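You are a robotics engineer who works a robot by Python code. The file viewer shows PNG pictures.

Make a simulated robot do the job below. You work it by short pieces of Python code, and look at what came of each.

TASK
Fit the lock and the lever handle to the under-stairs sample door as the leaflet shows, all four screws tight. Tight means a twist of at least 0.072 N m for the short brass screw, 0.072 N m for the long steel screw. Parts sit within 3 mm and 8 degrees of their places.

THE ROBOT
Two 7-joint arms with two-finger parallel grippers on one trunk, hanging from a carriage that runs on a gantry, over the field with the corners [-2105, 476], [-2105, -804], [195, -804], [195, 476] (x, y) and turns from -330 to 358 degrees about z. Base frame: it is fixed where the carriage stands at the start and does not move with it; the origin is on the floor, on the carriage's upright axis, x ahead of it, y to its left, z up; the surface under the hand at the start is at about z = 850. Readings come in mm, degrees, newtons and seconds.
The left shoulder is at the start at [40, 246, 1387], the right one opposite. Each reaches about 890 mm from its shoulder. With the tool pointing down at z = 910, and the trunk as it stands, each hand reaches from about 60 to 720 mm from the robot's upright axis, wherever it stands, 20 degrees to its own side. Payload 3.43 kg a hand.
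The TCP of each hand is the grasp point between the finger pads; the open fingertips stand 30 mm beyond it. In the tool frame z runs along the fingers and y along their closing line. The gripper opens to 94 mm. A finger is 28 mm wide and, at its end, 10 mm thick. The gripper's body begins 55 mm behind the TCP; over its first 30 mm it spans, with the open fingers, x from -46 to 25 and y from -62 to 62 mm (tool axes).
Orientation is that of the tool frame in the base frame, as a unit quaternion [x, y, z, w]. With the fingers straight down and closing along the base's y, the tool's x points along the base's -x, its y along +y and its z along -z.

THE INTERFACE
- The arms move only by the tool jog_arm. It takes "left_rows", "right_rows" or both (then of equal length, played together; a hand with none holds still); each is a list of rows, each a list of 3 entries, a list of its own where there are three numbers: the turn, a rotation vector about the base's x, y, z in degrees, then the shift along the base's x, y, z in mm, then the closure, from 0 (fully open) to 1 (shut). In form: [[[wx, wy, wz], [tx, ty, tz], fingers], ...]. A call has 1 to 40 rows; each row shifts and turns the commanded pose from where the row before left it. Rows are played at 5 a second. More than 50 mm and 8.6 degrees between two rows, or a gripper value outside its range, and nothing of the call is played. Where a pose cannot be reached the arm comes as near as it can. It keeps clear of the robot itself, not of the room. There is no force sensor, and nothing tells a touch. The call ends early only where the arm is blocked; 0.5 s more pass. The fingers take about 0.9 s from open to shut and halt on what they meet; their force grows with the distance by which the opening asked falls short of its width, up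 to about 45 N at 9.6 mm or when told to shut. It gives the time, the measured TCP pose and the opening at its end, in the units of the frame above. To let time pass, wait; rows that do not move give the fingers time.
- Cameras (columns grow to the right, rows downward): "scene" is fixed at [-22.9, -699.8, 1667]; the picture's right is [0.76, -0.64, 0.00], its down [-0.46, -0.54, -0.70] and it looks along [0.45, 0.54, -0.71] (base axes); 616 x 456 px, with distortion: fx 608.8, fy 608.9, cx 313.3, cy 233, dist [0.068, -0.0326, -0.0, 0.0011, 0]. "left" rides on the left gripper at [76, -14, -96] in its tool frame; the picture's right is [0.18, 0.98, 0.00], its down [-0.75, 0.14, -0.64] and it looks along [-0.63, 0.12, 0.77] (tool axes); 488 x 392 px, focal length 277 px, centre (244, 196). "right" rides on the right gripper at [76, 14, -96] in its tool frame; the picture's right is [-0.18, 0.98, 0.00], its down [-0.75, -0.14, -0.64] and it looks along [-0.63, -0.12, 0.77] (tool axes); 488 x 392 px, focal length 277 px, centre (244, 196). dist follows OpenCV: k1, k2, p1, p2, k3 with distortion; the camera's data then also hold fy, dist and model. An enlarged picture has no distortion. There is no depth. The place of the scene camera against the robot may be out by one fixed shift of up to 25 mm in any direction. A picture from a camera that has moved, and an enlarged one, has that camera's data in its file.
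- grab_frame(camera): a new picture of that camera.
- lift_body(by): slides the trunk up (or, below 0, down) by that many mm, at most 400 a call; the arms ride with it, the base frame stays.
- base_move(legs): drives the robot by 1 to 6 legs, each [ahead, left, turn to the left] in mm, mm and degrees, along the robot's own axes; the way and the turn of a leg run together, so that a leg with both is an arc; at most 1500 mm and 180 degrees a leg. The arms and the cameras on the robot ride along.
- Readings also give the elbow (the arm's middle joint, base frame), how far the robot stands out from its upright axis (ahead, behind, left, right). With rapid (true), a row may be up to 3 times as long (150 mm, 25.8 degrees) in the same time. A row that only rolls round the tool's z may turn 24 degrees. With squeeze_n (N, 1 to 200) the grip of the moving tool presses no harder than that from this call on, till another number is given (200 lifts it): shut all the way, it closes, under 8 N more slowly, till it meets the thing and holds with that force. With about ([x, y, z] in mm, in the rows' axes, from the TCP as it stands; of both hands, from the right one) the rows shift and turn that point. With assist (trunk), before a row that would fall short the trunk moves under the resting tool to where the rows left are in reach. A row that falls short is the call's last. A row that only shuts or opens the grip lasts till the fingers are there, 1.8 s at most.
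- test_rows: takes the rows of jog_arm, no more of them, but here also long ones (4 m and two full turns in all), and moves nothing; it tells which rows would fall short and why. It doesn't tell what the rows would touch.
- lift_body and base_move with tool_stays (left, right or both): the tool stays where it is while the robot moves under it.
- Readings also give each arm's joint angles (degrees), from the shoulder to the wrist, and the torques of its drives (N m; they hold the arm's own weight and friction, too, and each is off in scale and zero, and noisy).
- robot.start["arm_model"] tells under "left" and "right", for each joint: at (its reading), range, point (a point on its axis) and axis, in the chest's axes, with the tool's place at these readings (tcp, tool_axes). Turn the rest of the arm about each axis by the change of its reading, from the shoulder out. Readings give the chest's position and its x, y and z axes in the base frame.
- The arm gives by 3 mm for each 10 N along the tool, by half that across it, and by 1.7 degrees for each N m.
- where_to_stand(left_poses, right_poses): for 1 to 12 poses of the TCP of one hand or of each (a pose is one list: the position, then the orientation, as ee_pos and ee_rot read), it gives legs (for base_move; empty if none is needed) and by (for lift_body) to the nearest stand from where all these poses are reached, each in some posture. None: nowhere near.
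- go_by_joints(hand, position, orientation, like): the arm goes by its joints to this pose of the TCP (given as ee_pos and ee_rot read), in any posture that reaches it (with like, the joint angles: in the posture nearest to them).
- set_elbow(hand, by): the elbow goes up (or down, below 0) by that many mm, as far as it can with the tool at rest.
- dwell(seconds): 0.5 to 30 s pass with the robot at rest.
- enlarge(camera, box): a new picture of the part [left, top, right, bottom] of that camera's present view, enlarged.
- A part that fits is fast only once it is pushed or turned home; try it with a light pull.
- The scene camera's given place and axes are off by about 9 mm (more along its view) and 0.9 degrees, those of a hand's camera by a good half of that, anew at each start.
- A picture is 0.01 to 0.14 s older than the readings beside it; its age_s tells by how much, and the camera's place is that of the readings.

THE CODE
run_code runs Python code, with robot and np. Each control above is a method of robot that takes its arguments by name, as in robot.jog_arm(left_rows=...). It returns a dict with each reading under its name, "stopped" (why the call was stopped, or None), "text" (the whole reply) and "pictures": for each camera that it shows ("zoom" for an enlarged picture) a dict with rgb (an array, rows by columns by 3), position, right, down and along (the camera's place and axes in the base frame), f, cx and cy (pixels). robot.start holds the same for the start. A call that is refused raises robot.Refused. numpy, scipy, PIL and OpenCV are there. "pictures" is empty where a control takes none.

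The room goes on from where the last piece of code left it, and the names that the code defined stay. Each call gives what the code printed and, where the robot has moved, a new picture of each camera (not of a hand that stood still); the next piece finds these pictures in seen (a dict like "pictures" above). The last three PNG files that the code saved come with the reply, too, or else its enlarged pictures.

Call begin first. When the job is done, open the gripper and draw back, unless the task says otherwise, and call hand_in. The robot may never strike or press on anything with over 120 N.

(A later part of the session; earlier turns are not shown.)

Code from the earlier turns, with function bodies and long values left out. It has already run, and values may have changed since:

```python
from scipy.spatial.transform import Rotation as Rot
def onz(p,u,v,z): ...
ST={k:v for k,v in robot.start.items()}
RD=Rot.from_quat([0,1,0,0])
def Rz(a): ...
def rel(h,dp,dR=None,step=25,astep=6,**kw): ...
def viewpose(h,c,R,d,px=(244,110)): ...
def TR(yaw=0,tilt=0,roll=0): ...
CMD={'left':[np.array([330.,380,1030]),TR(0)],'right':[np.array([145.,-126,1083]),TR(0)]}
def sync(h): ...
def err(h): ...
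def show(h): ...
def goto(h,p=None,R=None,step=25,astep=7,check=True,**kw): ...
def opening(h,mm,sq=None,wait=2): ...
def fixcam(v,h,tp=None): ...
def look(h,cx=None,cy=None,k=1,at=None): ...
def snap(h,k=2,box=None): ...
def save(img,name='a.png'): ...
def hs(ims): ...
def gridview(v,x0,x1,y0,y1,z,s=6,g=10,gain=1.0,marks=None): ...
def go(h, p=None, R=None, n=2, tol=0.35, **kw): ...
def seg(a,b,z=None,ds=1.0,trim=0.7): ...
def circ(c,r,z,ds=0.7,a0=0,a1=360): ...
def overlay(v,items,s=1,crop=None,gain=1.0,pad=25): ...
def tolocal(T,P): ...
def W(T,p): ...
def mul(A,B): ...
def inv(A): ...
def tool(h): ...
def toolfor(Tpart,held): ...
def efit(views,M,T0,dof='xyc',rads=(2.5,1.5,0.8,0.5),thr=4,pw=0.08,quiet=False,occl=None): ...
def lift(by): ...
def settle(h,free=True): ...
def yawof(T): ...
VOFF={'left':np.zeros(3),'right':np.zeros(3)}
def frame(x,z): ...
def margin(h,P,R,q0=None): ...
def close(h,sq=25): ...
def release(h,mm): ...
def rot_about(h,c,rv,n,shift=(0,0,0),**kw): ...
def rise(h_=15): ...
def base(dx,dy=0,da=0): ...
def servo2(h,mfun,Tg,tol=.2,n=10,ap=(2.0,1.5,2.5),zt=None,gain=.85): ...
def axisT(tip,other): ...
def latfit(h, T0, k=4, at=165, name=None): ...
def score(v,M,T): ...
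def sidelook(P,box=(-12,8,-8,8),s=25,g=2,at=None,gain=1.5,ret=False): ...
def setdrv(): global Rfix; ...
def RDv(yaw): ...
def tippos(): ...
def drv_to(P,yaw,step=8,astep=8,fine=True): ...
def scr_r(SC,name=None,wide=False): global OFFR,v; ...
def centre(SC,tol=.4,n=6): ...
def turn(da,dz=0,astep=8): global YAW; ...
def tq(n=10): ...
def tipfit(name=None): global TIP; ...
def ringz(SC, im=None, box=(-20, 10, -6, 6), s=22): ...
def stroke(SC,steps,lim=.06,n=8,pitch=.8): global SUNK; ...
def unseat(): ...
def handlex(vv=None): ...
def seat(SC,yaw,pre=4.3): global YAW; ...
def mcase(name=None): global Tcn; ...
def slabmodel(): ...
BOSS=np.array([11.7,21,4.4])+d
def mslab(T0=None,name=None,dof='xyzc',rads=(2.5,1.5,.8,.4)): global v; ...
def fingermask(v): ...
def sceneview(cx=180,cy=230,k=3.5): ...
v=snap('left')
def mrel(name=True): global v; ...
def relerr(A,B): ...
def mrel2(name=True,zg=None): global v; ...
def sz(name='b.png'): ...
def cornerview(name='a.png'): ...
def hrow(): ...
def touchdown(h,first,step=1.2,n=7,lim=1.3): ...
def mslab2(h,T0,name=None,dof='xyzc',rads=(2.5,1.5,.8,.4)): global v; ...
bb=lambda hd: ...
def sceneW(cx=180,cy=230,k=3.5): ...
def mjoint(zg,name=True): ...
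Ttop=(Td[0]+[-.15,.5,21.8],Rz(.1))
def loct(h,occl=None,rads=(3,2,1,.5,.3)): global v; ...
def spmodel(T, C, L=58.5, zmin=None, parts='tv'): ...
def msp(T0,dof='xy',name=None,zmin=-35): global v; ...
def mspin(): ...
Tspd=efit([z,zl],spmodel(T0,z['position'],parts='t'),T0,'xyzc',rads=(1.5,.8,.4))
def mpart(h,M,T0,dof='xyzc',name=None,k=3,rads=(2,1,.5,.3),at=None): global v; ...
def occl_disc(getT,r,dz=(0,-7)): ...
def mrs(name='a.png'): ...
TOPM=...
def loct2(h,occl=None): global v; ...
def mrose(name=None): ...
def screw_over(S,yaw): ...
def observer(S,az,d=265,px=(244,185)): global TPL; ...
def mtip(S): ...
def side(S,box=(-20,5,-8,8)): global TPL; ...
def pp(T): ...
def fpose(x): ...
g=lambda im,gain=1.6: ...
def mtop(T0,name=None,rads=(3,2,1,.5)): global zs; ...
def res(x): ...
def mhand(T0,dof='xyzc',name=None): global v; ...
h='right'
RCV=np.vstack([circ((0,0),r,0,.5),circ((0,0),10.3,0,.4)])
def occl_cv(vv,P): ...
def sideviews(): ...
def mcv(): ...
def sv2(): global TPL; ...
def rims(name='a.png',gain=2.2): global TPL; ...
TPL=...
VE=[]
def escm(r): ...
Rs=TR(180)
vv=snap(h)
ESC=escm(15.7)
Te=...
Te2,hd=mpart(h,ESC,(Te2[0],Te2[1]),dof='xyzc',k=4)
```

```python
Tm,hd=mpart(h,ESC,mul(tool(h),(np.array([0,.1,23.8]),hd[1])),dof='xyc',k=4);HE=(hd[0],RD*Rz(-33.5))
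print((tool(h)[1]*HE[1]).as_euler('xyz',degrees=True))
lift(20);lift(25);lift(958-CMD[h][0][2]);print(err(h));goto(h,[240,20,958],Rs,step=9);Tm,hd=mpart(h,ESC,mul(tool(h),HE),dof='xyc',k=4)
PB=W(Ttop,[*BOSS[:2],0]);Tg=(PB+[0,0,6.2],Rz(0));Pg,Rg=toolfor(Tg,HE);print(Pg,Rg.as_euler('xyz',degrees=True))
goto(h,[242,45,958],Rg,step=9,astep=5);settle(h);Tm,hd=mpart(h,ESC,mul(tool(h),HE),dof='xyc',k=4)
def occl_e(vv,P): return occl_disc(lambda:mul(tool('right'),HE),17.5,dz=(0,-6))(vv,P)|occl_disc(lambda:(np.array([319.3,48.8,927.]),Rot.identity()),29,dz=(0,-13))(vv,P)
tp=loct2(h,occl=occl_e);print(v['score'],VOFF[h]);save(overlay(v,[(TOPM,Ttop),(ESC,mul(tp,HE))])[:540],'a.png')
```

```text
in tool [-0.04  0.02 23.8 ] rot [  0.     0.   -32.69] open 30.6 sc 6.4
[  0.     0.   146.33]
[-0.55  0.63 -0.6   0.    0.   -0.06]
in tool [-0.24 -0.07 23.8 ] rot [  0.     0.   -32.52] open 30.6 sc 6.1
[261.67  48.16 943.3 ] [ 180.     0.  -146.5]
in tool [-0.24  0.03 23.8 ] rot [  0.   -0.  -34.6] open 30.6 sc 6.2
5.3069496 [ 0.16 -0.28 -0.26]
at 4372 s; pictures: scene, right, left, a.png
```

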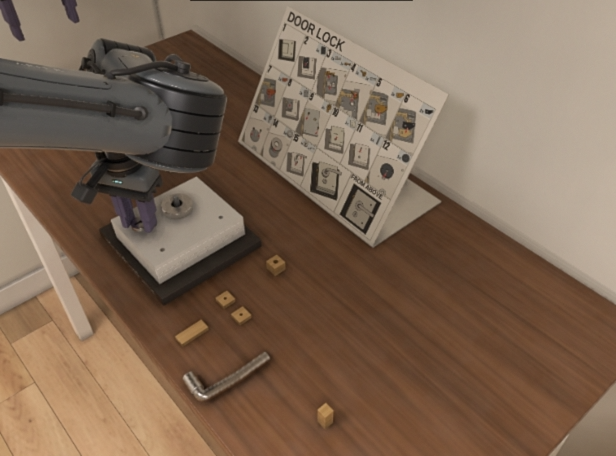

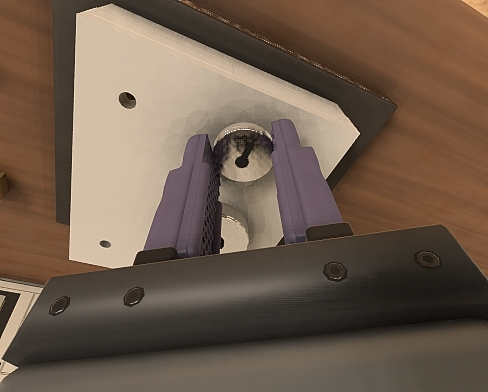

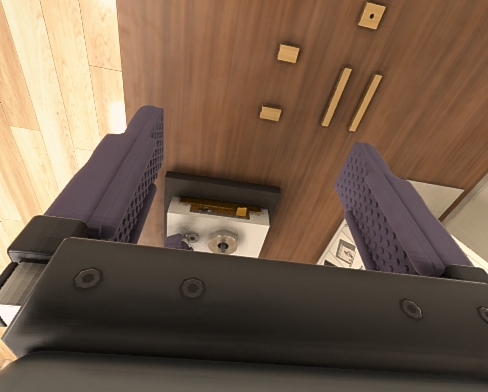

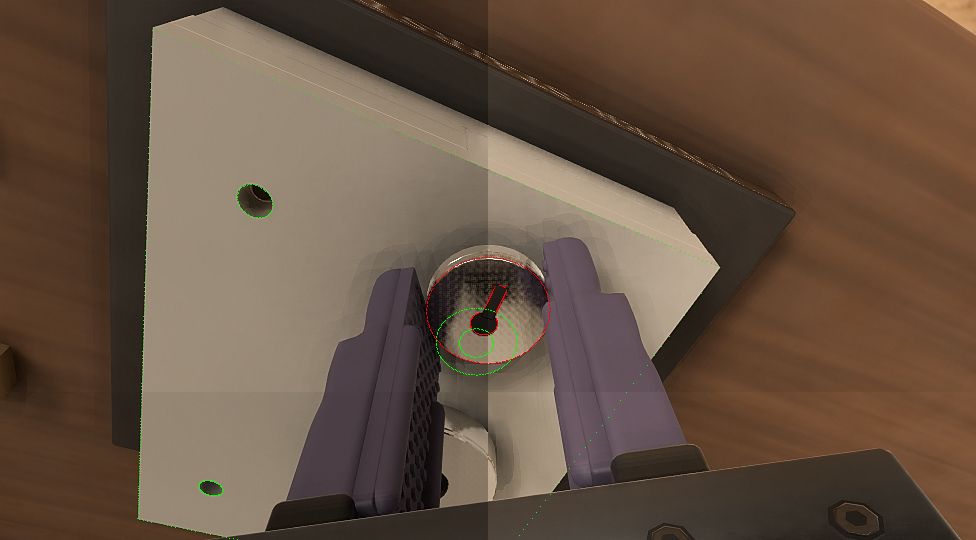

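```python
HE=(np.array([-.15,.03,23.8]),RD*Rz(-33.5));Pg,Rg=toolfor(Tg,HE)
goto(h,Pg+[0,0,13],Rg,step=6);settle(h);lift(-7.0);opening('left',70,wait=2)
observer(np.array([261.7,48,917.]),75,d=255,px=(244,170))
def mes():
    tp=loct2(h,occl=occl_e);T=mul(tp,HE);print('esc',T[0]-PB,'%.1f'%v['score'],err(h)[:3]);return T
def eside(name='a.png',gain=1.6):
    global TPL
    TPL=loct2('left');im,z,lat=sidelook(PB,(-14,12,-20,20),s=26,g=2,gain=gain,ret=True);print(lat);save(im,name)
T=mes();eside()
```

```text
[279.48 162.27 989.89]
3.1413453 [-0.86  0.12 -1.13]
esc [ 0.69 -0.45 12.03] 5.7 [ 0.89 -0.57  1.54]
[-0.99  0.11  0.  ]
at 4381 s; pictures: scene, right, left, a.png
```

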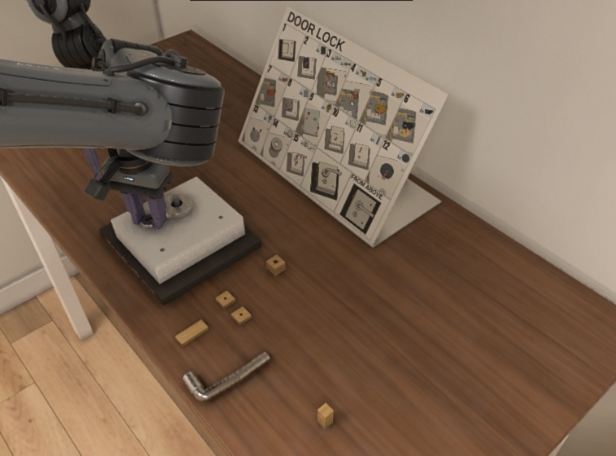

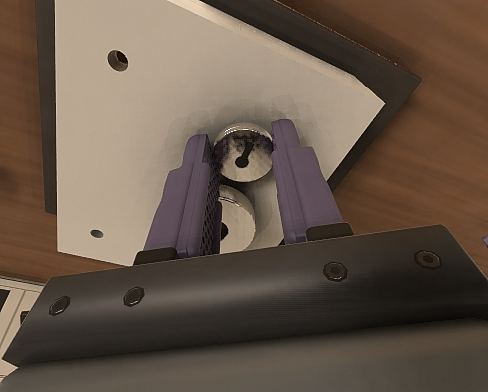

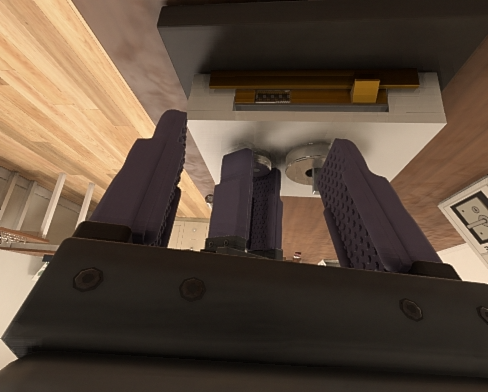

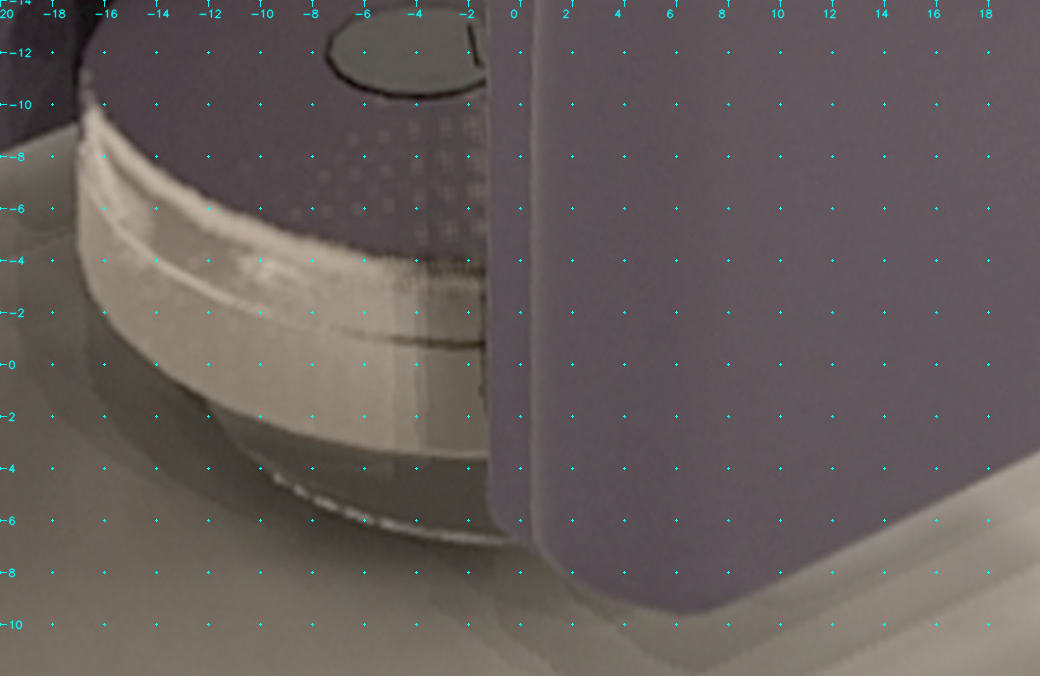

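```python
Tg=(PB+[-.15,0.1,6.7],Rz(0))
T=servo2(h,mes,Tg,tol=.28,n=7,ap=(1.0,.8,1.0))
for d in (1.2,1.2,1.2,1.2):
    lift(-d);T=mes()
    if err(h)[2]>3.6: break
eside()
```

```text
esc [ 0.69 -0.45 12.03] 5.7 [ 0.89 -0.57  1.54]
esc [-0.45 -0.15 11.9 ] 5.6 [-1.09 -1.54  0.54]
esc [ 0.13  0.61 11.72] 5.7 [1.06 1.75 0.64]
esc [-0.04 -0.12 11.66] 5.7 [ 0.59 -1.22  0.64]
esc [-0.05 -0.17 10.53] 5.7 [ 0.19 -1.02 -0.36]
esc [-0.05 -0.09  9.41] 5.4 [-0.11 -0.02 -0.66]
esc [ 0.02 -0.11  8.53] 5.3 [-0.21 -0.12 -0.06]
esc [-0.15  0.11  7.29] 5.2 [0.39 0.38 0.54]
[-0.99  0.11  0.  ]
at 4388 s; pictures: scene, right, left, a.png
```

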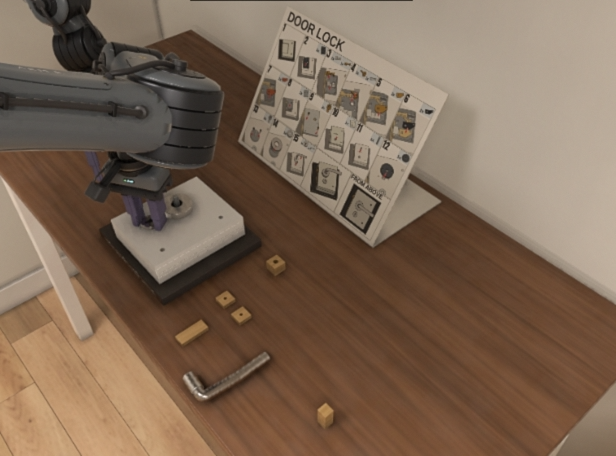

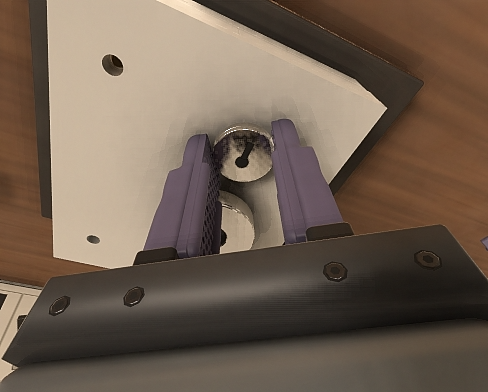

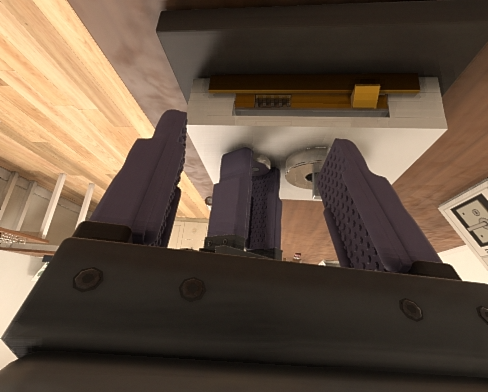

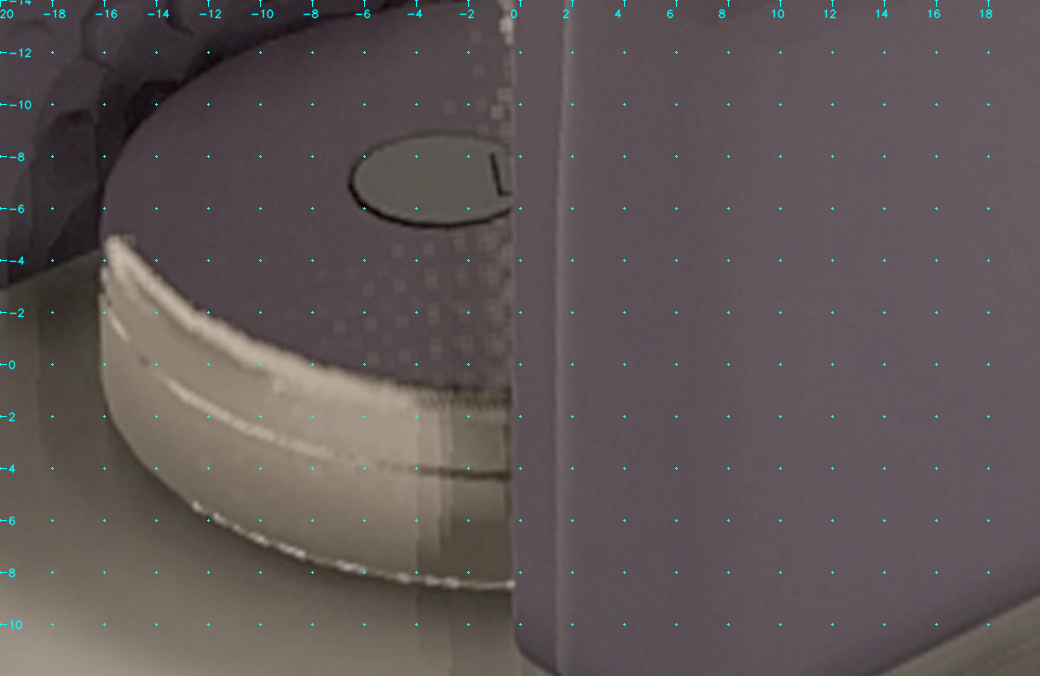

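```python
for d in (2,2,2):
    lift(-d);T=mes()
for d in (4,2,1.2):
    lift(d);T=mes()
eside('b.png')
lift(-3.5);T=mes();lift(1.8);T=mes();close(h,4);release(h,38);rise(15);lift(10);T,hd=None,None
tp=loct2(h);z=look(h,k=5,at=PB+[0,0,6.7]);fixcam(z,h,tp);Te=efit(z,ESC,(PB+[0,0,6.9],Rz(0)),'xyc',rads=(1.5,.8,.4));print(Te[0]-PB);save(overlay(z,[(ESC,Te)],1.5,gain=1.3),'a.png')
```

```text
esc [-0.42  0.08  7.54] 5.2 [0.19 0.38 2.54]
esc [-0.41  0.08  7.71] 5.1 [0.19 0.38 4.54]
esc [-0.38 -0.02  7.49] 5.2 [0.29 0.48 6.54]
esc [-0.38  0.06  7.63] 5.1 [0.19 0.48 2.54]
esc [-0.4   0.09  7.68] 5.1 [0.19 0.38 0.54]
esc [-0.41  0.11  7.73] 5.1 [ 0.19  0.38 -0.66]
[-0.99  0.11  0.  ]
esc [-0.39  0.06  7.63] 5.1 [0.19 0.38 2.84]
esc [-0.4   0.08  7.67] 5.1 [0.19 0.38 1.04]
closed right 31.7
  fit [261.69  48.44 920.2 ] rot [0.   0.   4.52] n 190 / 435 in0.2: 0.69
[-0.01  0.23  6.9 ]
at 4399 s; pictures: scene, right, left, b.png, a.png
```

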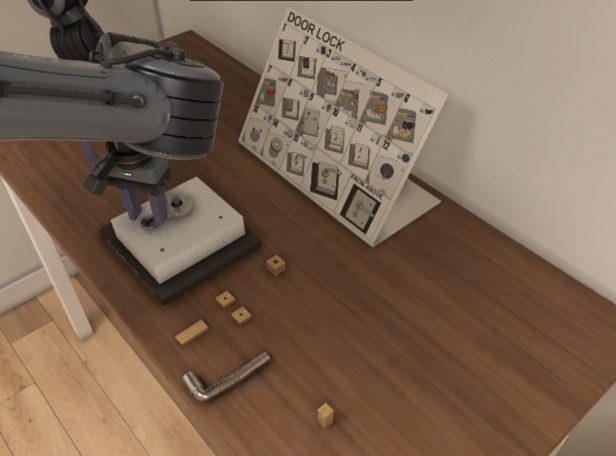

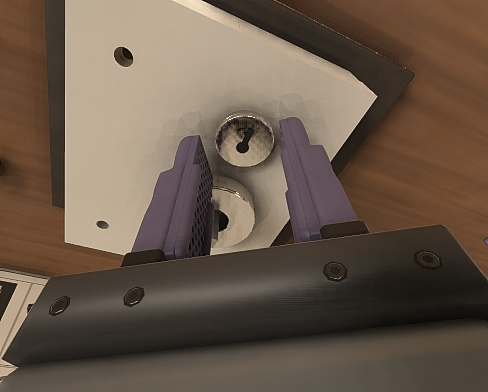

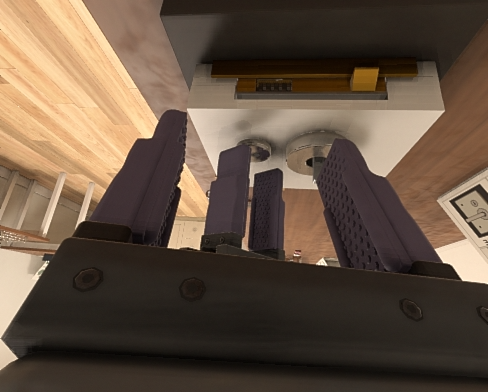

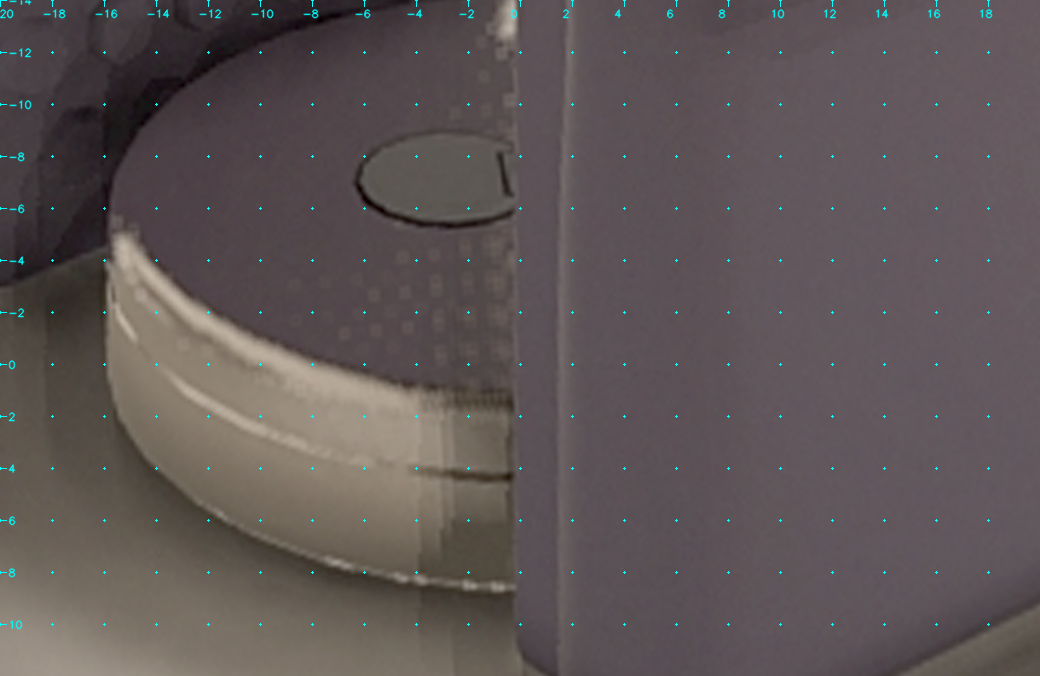

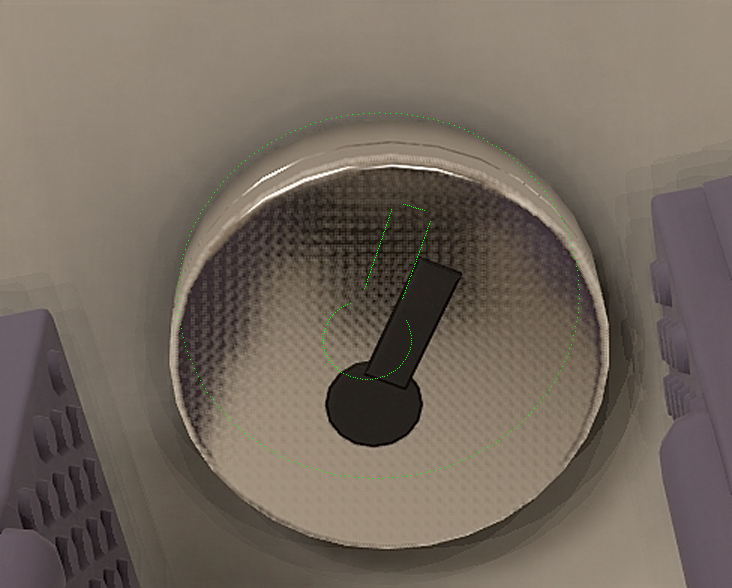

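```python
print(ST['chest position'],err('right'),err('left'));sync('right');sync('left')
rel(h,[0,0,50],step=12);rel('left',[0,60,60],step=15);goto('left',[300,380,1120],TR(-90),step=20);rel(h,[0,0,60],step=15);lift(-50);settle(h);settle('left');opening(h,80,wait=2)
VF=[]
for yaw in (100,190):
    R=TR(yaw,20);p=viewpose(h,[285,45,920],R,250,(244,100));goto(h,p,R);settle(h);tp=loct2(h);print(v['score'],VOFF[h])
    z=look(h,k=5,at=PB+[0,0,6.7]);fixcam(z,h,tp);Te=efit(z,ESC,(PB+[0,0,6.9],Rz(0)),'xyc',rads=(1.5,.8,.4));print(Te[0]-PB)
    z2=look(h,k=3.5,at=[319,48.6,930]);fixcam(z2,h,tp);Tcv=efit(z2,RCV,(np.array([319,48.6,927.]),Rot.identity()),'xy',rads=(1.5,.8,.4))
    z3=look(h,k=6,at=[319,48.6,945]);fixcam(z3,h,tp);Ts=efit(z3,spmodel(Tspd,z3['position'],parts='t'),Tspd,'xyc',rads=(1,.5,.3))
    VF+=[overlay(z,[(ESC,Te)],1,gain=1.3),overlay(z3,[(spmodel(Ts,z3['position'],parts='t'),Ts)],1,gain=1.3)]
save(hs(VF),'a.png')
```

```text
[-131.2, 41.1, 1464.7] [  0.95  -0.9  -10.62  -0.03  -0.07  -0.13] [ -0.92  -0.05 -10.61   0.06  -0.1    0.01]
6.5848594 [ 0.36 -1.14 -0.36]
  fit [261.96  48.43 920.2 ] rot [ 0.   0.  -0.5] n 423 / 435 in0.2: 0.68
[0.26 0.23 6.9 ]
  fit [319.1   49.62 927.  ] rot [0. 0. 0.] n 499 / 504 in0.2: 0.72
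  fit [319.45  48.44 945.1 ] rot [0.   0.   1.98] n 92 / 112 in0.2: 0.86
6.1433477 [-0.03 -0.4  -0.21]
  fit [262.16  48.47 920.2 ] rot [ 0.    0.   -1.03] n 414 / 435 in0.2: 0.66
[0.46 0.27 6.9 ]
  fit [319.26  49.5  927.  ] rot [0. 0. 0.] n 503 / 504 in0.2: 0.71
  fit [319.37  49.06 945.1 ] rot [ 0.    0.   -4.75] n 111 / 112 in0.2: 0.95
at 4416 s; pictures: scene, right, left, a.png
```

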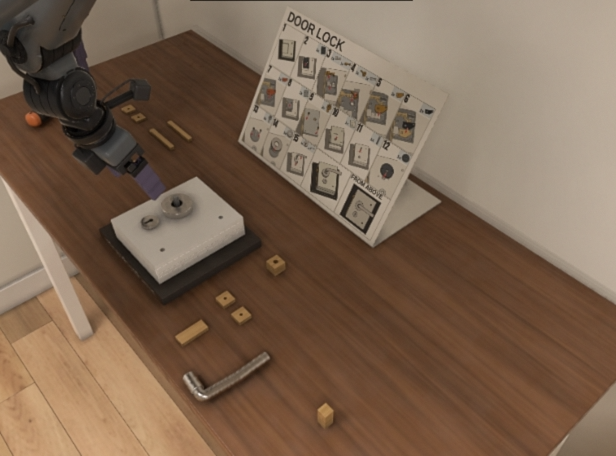

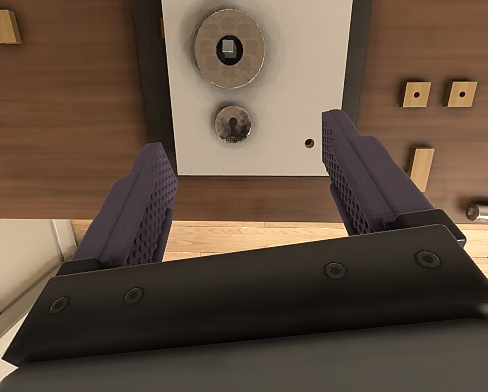

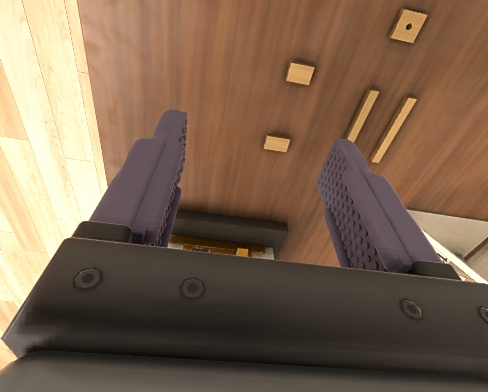

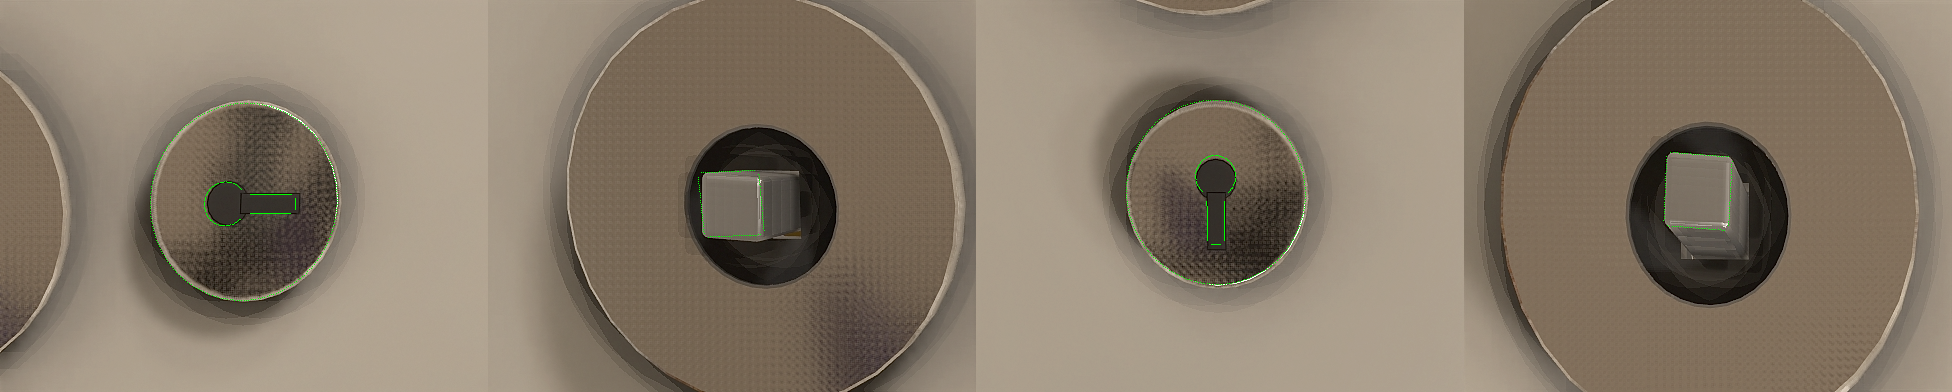

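```python
Ps=np.array([319.4,48.9,945.1]);Rs=TR(180-4.7);opening(h,24,wait=3)
goto(h,Ps+[0,0,70],Rs,step=15);go(h,Ps+[0,0,30.3+4]-VOFF[h],Rs,step=8);settle(h)
def msp(yaw,name=None):
    z=look(h,k=6,at=Ps-VOFF[h]);M=spmodel((Ps-VOFF[h],Rz(yaw)),z['position'],parts='t');bb=None
    for a in (-1,0,1):
        for b in (-1,0,1):
            T=efit(z,M,(Ps-VOFF[h]+[a,b,0],Rz(yaw)),'xyc',rads=(.8,.5,.3),quiet=True);s=score(z,M,T)
            if bb is None or s>bb[0]: bb=(s,T)
    T=bb[1];print('in tool',tolocal(z['tool'],T[0]),'yaw %.1f sc %.1f'%(yawof(T),bb[0]))
    if name: save(overlay(z,[(M,T)],1.5,gain=1.3),name)
    return tolocal(z['tool'],T[0])
b=msp(-4.7)
for i in range(5):
    if abs(b[1])<.35 and abs(b[0])<1: break
    rel(h,CMD[h][1].apply([b[0]*.7,b[1]*.7,0]));settle(h);b=msp(-4.7)
lift(-8);lift(-7);b=msp(-4.7,'a.png')
```

```text
in tool [-0.08 -1.41 34.82] yaw -4.5 sc 4.3
in tool [ 0.14 -0.03 34.77] yaw -4.7 sc 4.5
in tool [-0.58  0.55 19.77] yaw -4.4 sc 5.1
at 4428 s; pictures: scene, right, left, a.png
```

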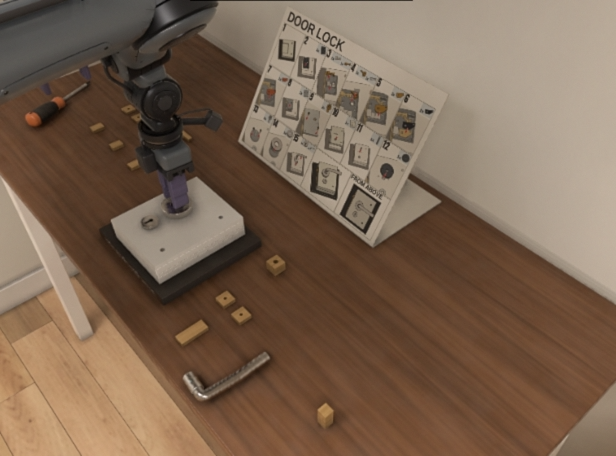

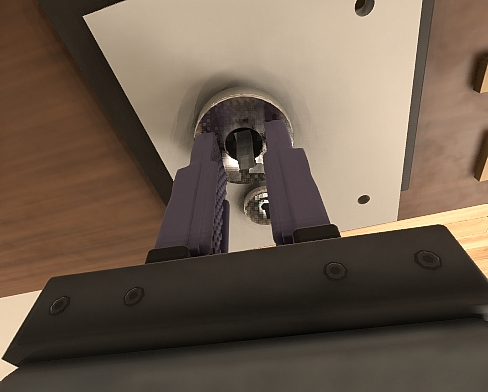

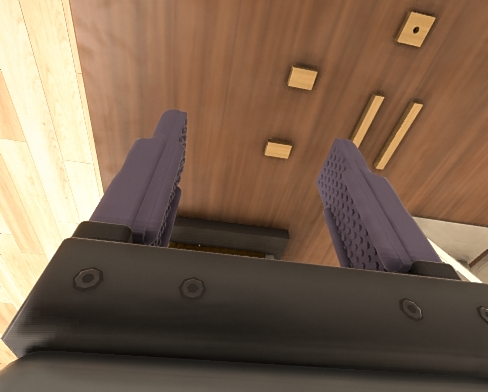

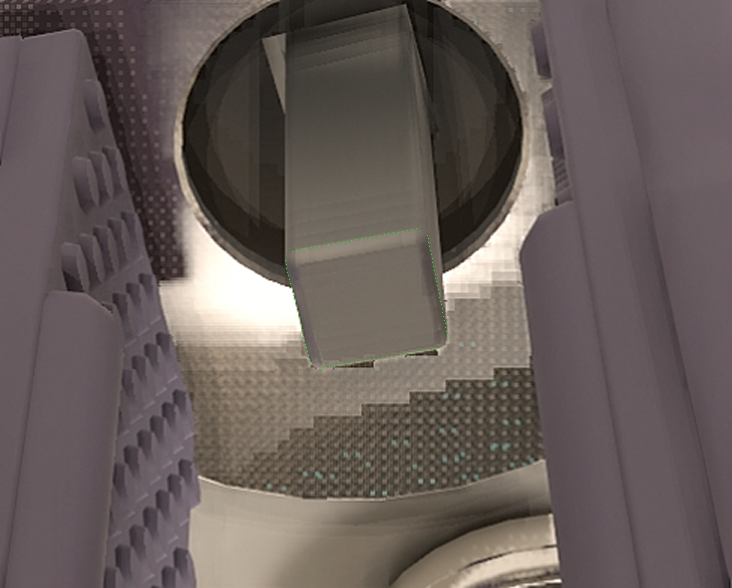

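```python
close(h,8);print(err(h));t0=tq(10)[0].mean()
rot_about(h,CMD[h][0].copy(),[0,0,5.0],5,free=False);settle(h,False);print(err(h),t0,tq(10)[0].mean())
release(h,24);b=msp(0,'a.png');rise(15);settle(h);b=msp(0,'b.png')
```

```text
closed right 7.0
[ 0.08 -0.21  0.08 -0.16  0.05 -0.  ]
[ 0.18 -0.21  0.08  0.07  0.17  0.04] -0.026999999999999996 -0.029000000000000005
in tool [-0.59  0.17 19.81] yaw 0.5 sc 4.9
in tool [-0.1   0.08 35.03] yaw 0.2 sc 4.5
at 4445 s; pictures: scene, right, left, a.png, b.png
```

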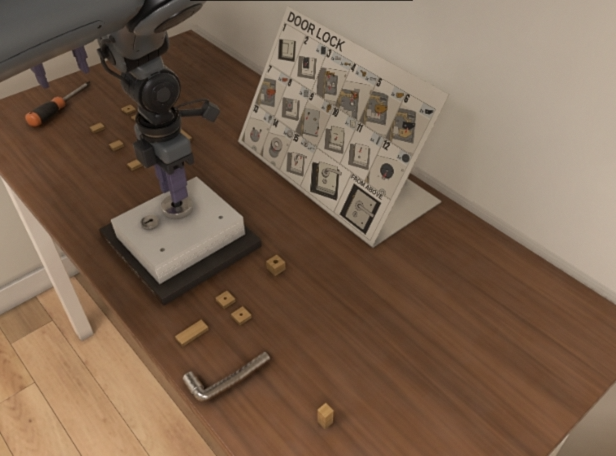

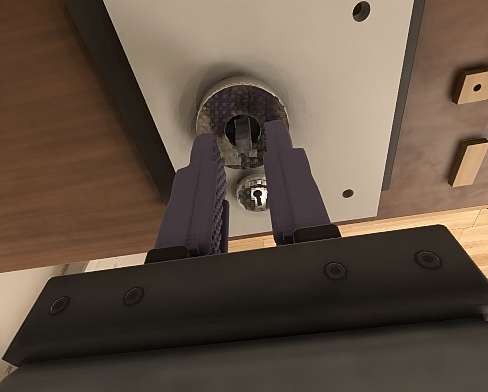

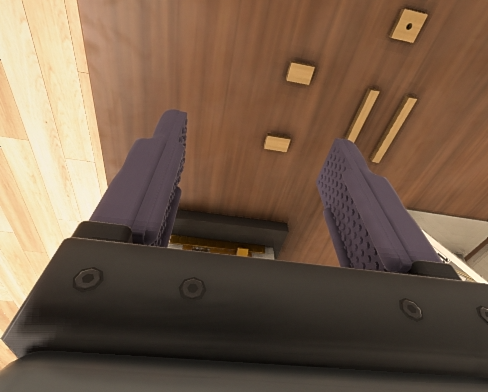

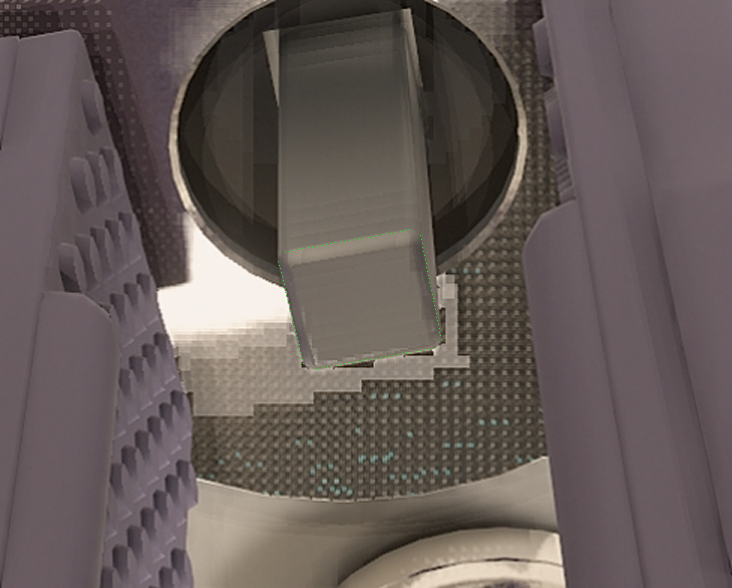

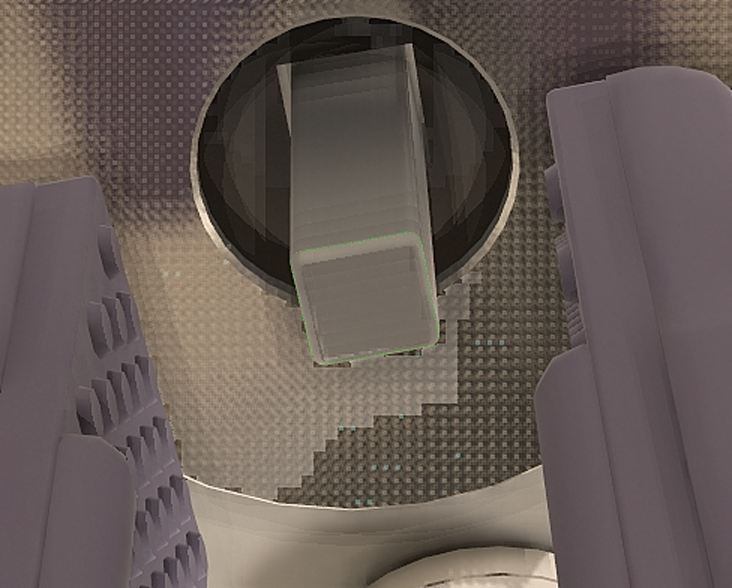

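```python
Tspd=(np.array([319.4,48.9,945.1]),Rz(.3))
rel(h,[0,0,50],step=12);opening(h,92,wait=3);cH=np.array([215,-275,860.]);VH=[]
for yaw,tl,d,px in ((270,18,300,(244,100)),(180,18,300,(244,100))):
    R=TR(yaw,tl);p=viewpose(h,cH,R,d,px);print(p)
    try: goto(h,p,R)
    except RuntimeError as e: print(e);continue
    settle(h);VH.append(snap(h,3))
save(hs([gridview(x,130,310,-330,-210,860,5,10,1.4) for x in VH]),'a.png')
```

```text
[ 221.97 -305.76 1042.81]
Traceback (most recent call last):
  File "code339", line 7, in <module>
    settle(h);VH.append(snap(h,3))
                        ~~~~^^^^^
  File "code22", line 16, in snap
    def snap(h,k=2,box=None): return fixcam(hires(h,k,box),h)
                                            ~~~~~^^^^^^^^^
  File "code10", line 7, in hires
    tw,th={2:(244,196),4:(122,98)}[k]
          ~~~~~~~~~~~~~~~~~~~~~~~~^^^
KeyError: 3
at 4453 s; pictures: scene, right
```

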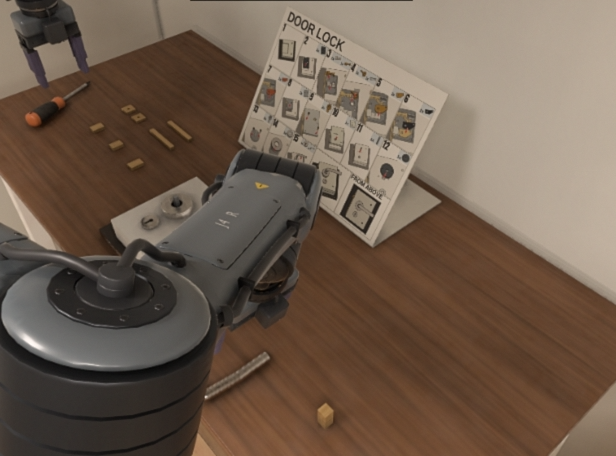

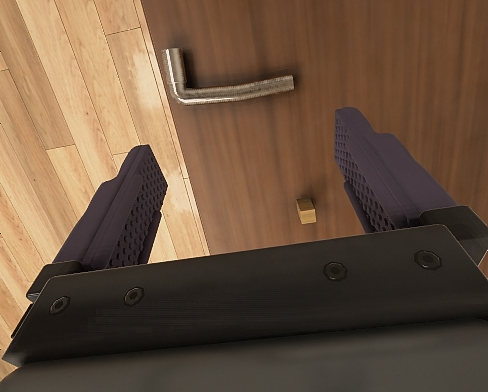

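```python
VH=[snap(h,4)]
R=TR(180,18);p=viewpose(h,cH,R,280,(244,100));goto(h,p,R);settle(h);VH.append(snap(h,4))
save(hs([gridview(x,130,290,-305,-215,860,6.5,10,1.4) for x in VH]),'a.png')
```

```text
at 4457 s; pictures: scene, right, a.png
```

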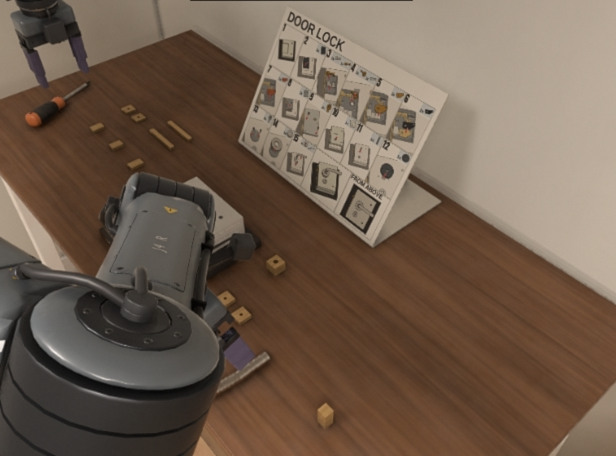

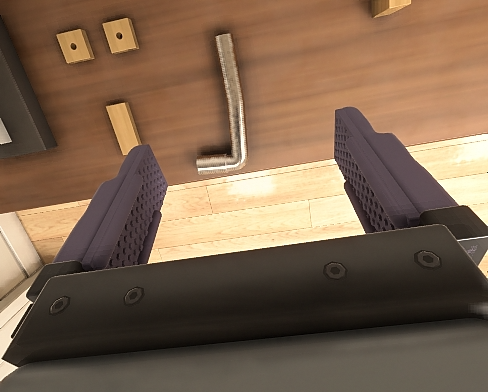

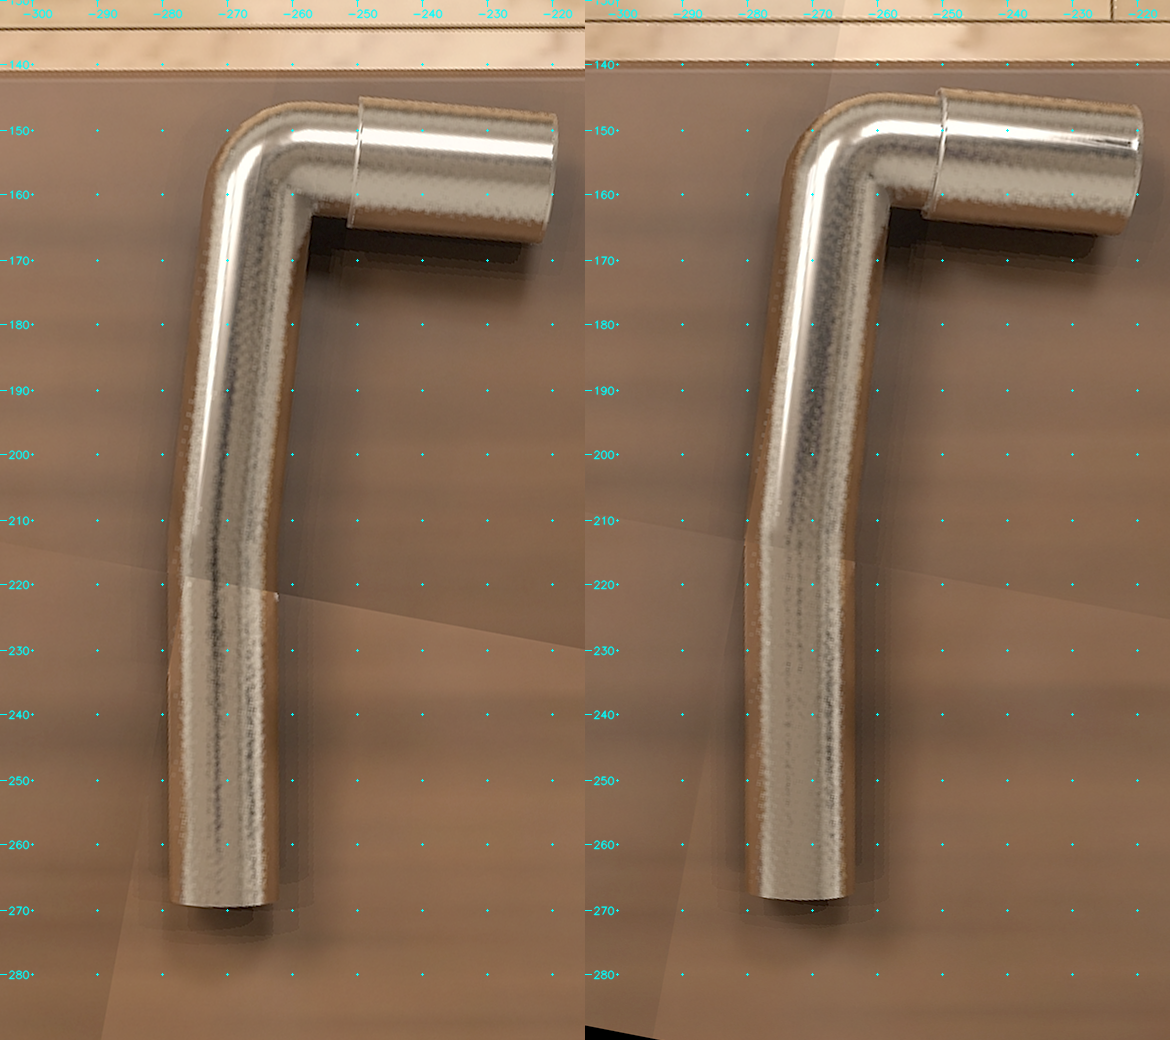

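```python
def cyl(T,C,a,b,r,ds=.7):
    a=np.array(a,float);b=np.array(b,float);c=tolocal(T,C);u=(b-a)/np.linalg.norm(b-a);w=c-a;w=w-u*(w@u);D=np.linalg.norm(w);w/=D;t=np.cross(u,w);be=np.arccos(r/D)
    return np.vstack([seg(a+r*(w*np.cos(be)+k*t*np.sin(be)),b+r*(w*np.cos(be)+k*t*np.sin(be)),None,ds,.3) for k in (-1,1)])
def hmodel(T,C,parts='cnlof'):
    M=[];c=tolocal(T,C);a=np.degrees(np.arctan2(c[1],c[0]))
    if 'c' in parts: M+=[cyl(T,C,(0,0,1),(0,0,29),10,.4),circ((0,0),10,30,.4,a-80,a+80)]
    if 'f' in parts: M+=[circ((0,0),10,0,.3,a-80,a+80)]
    if 'l' in parts: M+=[cyl(T,C,(12,0,44.6),(56,0,45.4),8.3)]
    if 'o' in parts: M+=[cyl(T,C,(72,0,44.6),(114,0,41.2),8.2)]
    return np.vstack(M)
Rhd=frame([.997,-.081,0],[-.081,-.997,0]);Thd=(np.array([157,-220.8,860.3]),Rhd)
o=[]
for x in VH:
    M=hmodel(Thd,x['position']);T=efit(x,M,Thd,'xyc',rads=(2,1,.5));o.append(overlay(x,[(M,T)],1,gain=1.3,crop=0,pad=40))
save(hs(o),'a.png');Thd=T
Pk=W(Thd,[88,0,43.4]);print(Pk)
for yw in (0,20,60,120,180): print(yw,margin('right',[Pk[0],Pk[1],882],TR(yw)))
RH3=frame([1,0,0],[0,1,0])
for p in ([290,-300,985],[250,-300,985],[250,-240,1000]): print(p,margin('right',p,RH3),margin('left',np.array(p)+[85,20,12],TR(-180)))
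```

```text
fit [ 157.3  -220.92  860.3 ] rot [90.    0.   -4.38] n 364 / 546 in0.2: 0.70
  fit [ 156.13 -221.95  860.3 ] rot [90.    0.   -4.41] n 394 / 546 in0.2: 0.62
[ 240.53 -271.98  860.3 ]
0 (np.float64(23.025826467123032), array([ 51.18,  56.73, -88.48,  99.46, -60.97, -24.95, 126.3 ]))
20 (np.float64(24.126367944284127), array([ 53.44,  56.69, -91.59,  99.63, -59.87, -24.17, 107.07]))
60 (np.float64(24.885160138323833), array([ 54.98,  56.62, -93.73,  99.75, -59.11, -23.65,  67.59]))
120 (np.float64(24.969244421681005), array([ 55.15,  56.61, -93.96,  99.77, -59.03, -23.59,   7.65]))
180 (np.float64(24.99281971836377), array([ 55.2 ,  56.61, -94.02,  99.78, -59.01, -23.58, -52.33]))
[290, -300, 985] (np.float64(27.06332969973583), array([ 41.54,  57.46, -89.09,  59.23,  -4.72,  87.94, -52.41])) None
[250, -300, 985] (np.float64(29.9031422269192), array([ 38.27,  62.29, -86.1 ,  66.74, -17.7 ,  85.1 , -65.93])) None
[250, -240, 1000] (np.float64(41.07988976425423), array([ 30.9 ,  61.92, -71.28,  76.64, -31.82,  73.92, -73.3 ])) None
at 4457 s; pictures: a.png
```

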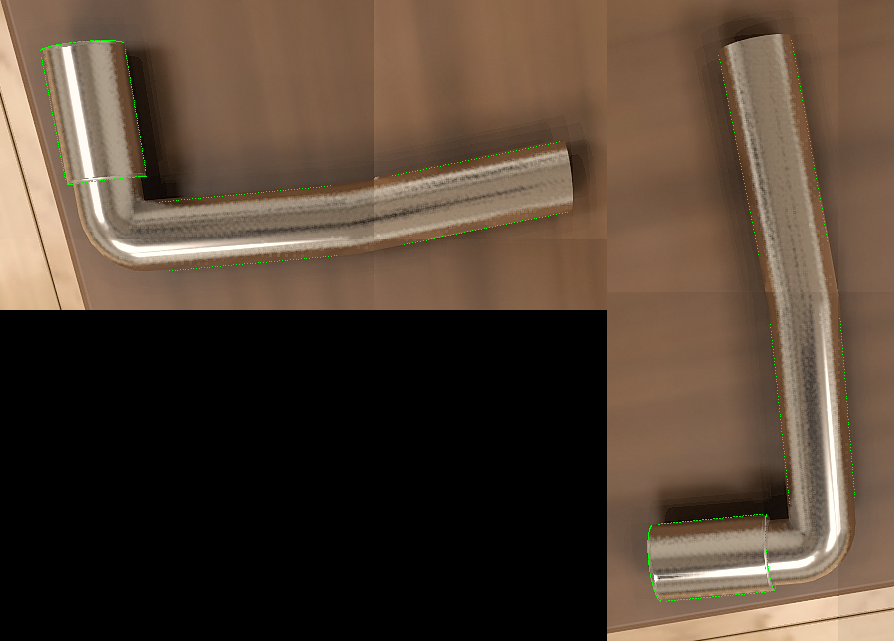

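```python
def mm(h_,p,R):
    m=margin(h_,np.array(p,float),R);return None if m is None else round(float(m[0]))
for dx,dy in ((0,-150),(0,-220),(-50,-220),(0,-280),(-60,-280)):
    s=np.array([-dx,-dy,0.])
    o={'pick':mm('right',np.array([240,-272,882])+s,TR(0)),'ho_r':mm('right',np.array([260,-250,990])+s,RH3),'ho_l':mm('left',np.array([345,-230,1000])+s,TR(-180)),'ins':mm('left',np.array([319,45,990])+s,TR(-90))}
    for az in (215,240,300,325):
        R=TR(az-180,-30);o[az]=mm('right',viewpose('right',[319,48,950],R,255,(244,170))+s,R)
    print((dx,dy),o)
```

```text
(0, -150) {'pick': 18, 'ho_r': 54, 'ho_l': 5, 'ins': 20, 215: 31, 240: 29, 300: 29, 325: 4}
(0, -220) {'pick': 15, 'ho_r': 55, 'ho_l': 18, 'ins': 20, 215: 23, 240: 28, 300: 20, 325: None}
(-50, -220) {'pick': 16, 'ho_r': 53, 'ho_l': 13, 'ins': 20, 215: 20, 240: 29, 300: 11, 325: None}
(0, -280) {'pick': 13, 'ho_r': 55, 'ho_l': 20, 'ins': 19, 215: 15, 240: 23, 300: 8, 325: None}
(-60, -280) {'pick': 19, 'ho_r': 54, 'ho_l': 18, 'ins': 19, 215: 12, 240: 23, 300: None, 325: None}
at 4457 s; pictures: none, as the robot has not moved
```

```python
goto('right',[240,-120,1080],TR(120));goto('left',[280,400,1120],TR(-120));print(ST['right_elbow'] if 'right_elbow' in ST else [k for k in ST if 'elbow' in k],ST['chest position'])
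base(0,-200);opening(h,34,wait=3)
goto(h,[240,-272,1020],TR(60));goto(h,[240,-272,960],TR(0));settle(h);show(h)
def mhd(h,T0,dof='xyc',parts='cflo',rads=(3,2,1,.5),name=None,k=2):
    global v
    v=snap(h,k);M=hmodel(T0,v['position'],parts);T=efit(v,M,T0,dof,rads=rads,quiet=True,pw=.03);hd=mul(inv(v['tool']),T)
    if name: save(overlay(v,[(M,T)],1,gain=1.3)[:270*k],name)
    return T,hd
Thd,hd=mhd(h,Thd,rads=(5,3,2,1,.5),name='a.png');print(Thd[0],W(hd,[88,0,43.4]))
```

```text
[197.7, -386.1, 1442.0] [-132.0, 43.2, 1416.4]
chest [-129.1, -160.9, 1416.4] [-129.4, -164.0, 0.7]
right cmd [ 241.21 -271.31  960.26] err [-0.01  0.11  0.14 -0.09  0.09  0.27] open 34.2 q [  75   28 -107  106  -70  -20  167]
[ 170.39 -220.85  860.3 ] [-13.36  -0.13  99.93]
at 4474 s; pictures: scene, right, left, a.png
```

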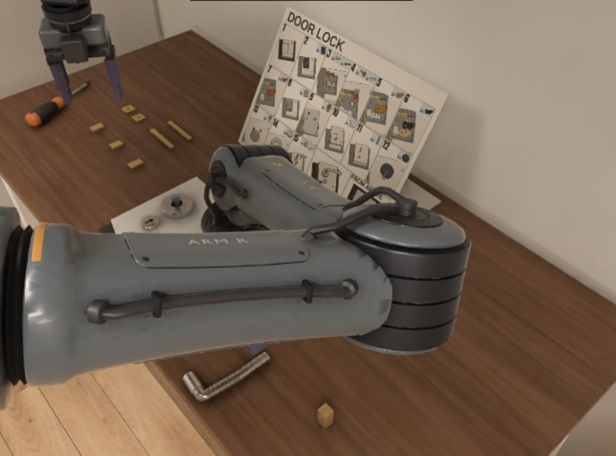

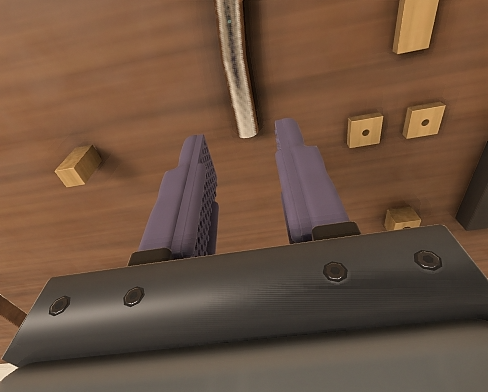

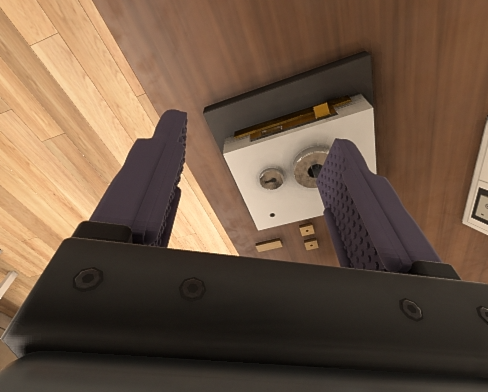

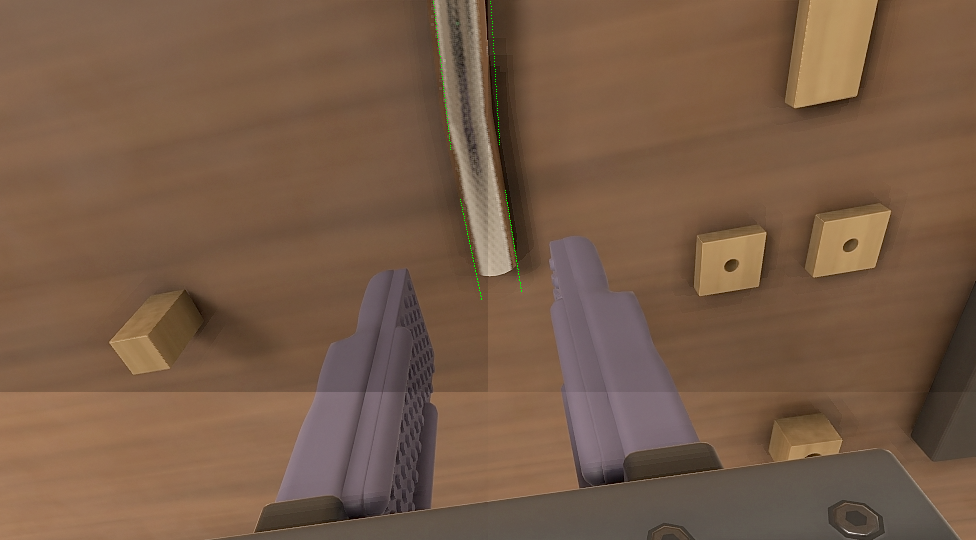

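```python
e=onz(v,496,275,866.7);print(e)
Thd=(np.array([156.7+(e[0]-268.8),-221.4,859.3]),Rhd)
Thd,hd=mhd(h,Thd,dof='yc',parts='lo',rads=(3,2,1,.5));Pk=W(Thd,[88,0,43.4]);print(Pk,Thd[1].as_euler('xyz',degrees=True))
Rs=TR(1.5);go(h,[Pk[0],Pk[1],905],Rs,step=10);settle(h);show(h)
Thd,hd=mhd(h,Thd,dof='yc',parts='lo',rads=(2,1,.5),name='a.png');print(W(hd,[88,0,43.4]),hd[1].apply([1,0,-.081]))
```

```text
[ 267.39 -271.95  866.7 ]
[ 239.44 -271.35  859.3 ] [90.    0.   -6.19]
right cmd [ 239.31 -271.9   905.15] err [-0.11 -0.9   0.25  0.11  0.    0.13] open 34.2 q [  70   26 -111  100  -63  -22  160]
[-0.16  1.26 45.85] [-1.   -0.06  0.  ]
at 4477 s; pictures: scene, right, a.png
```

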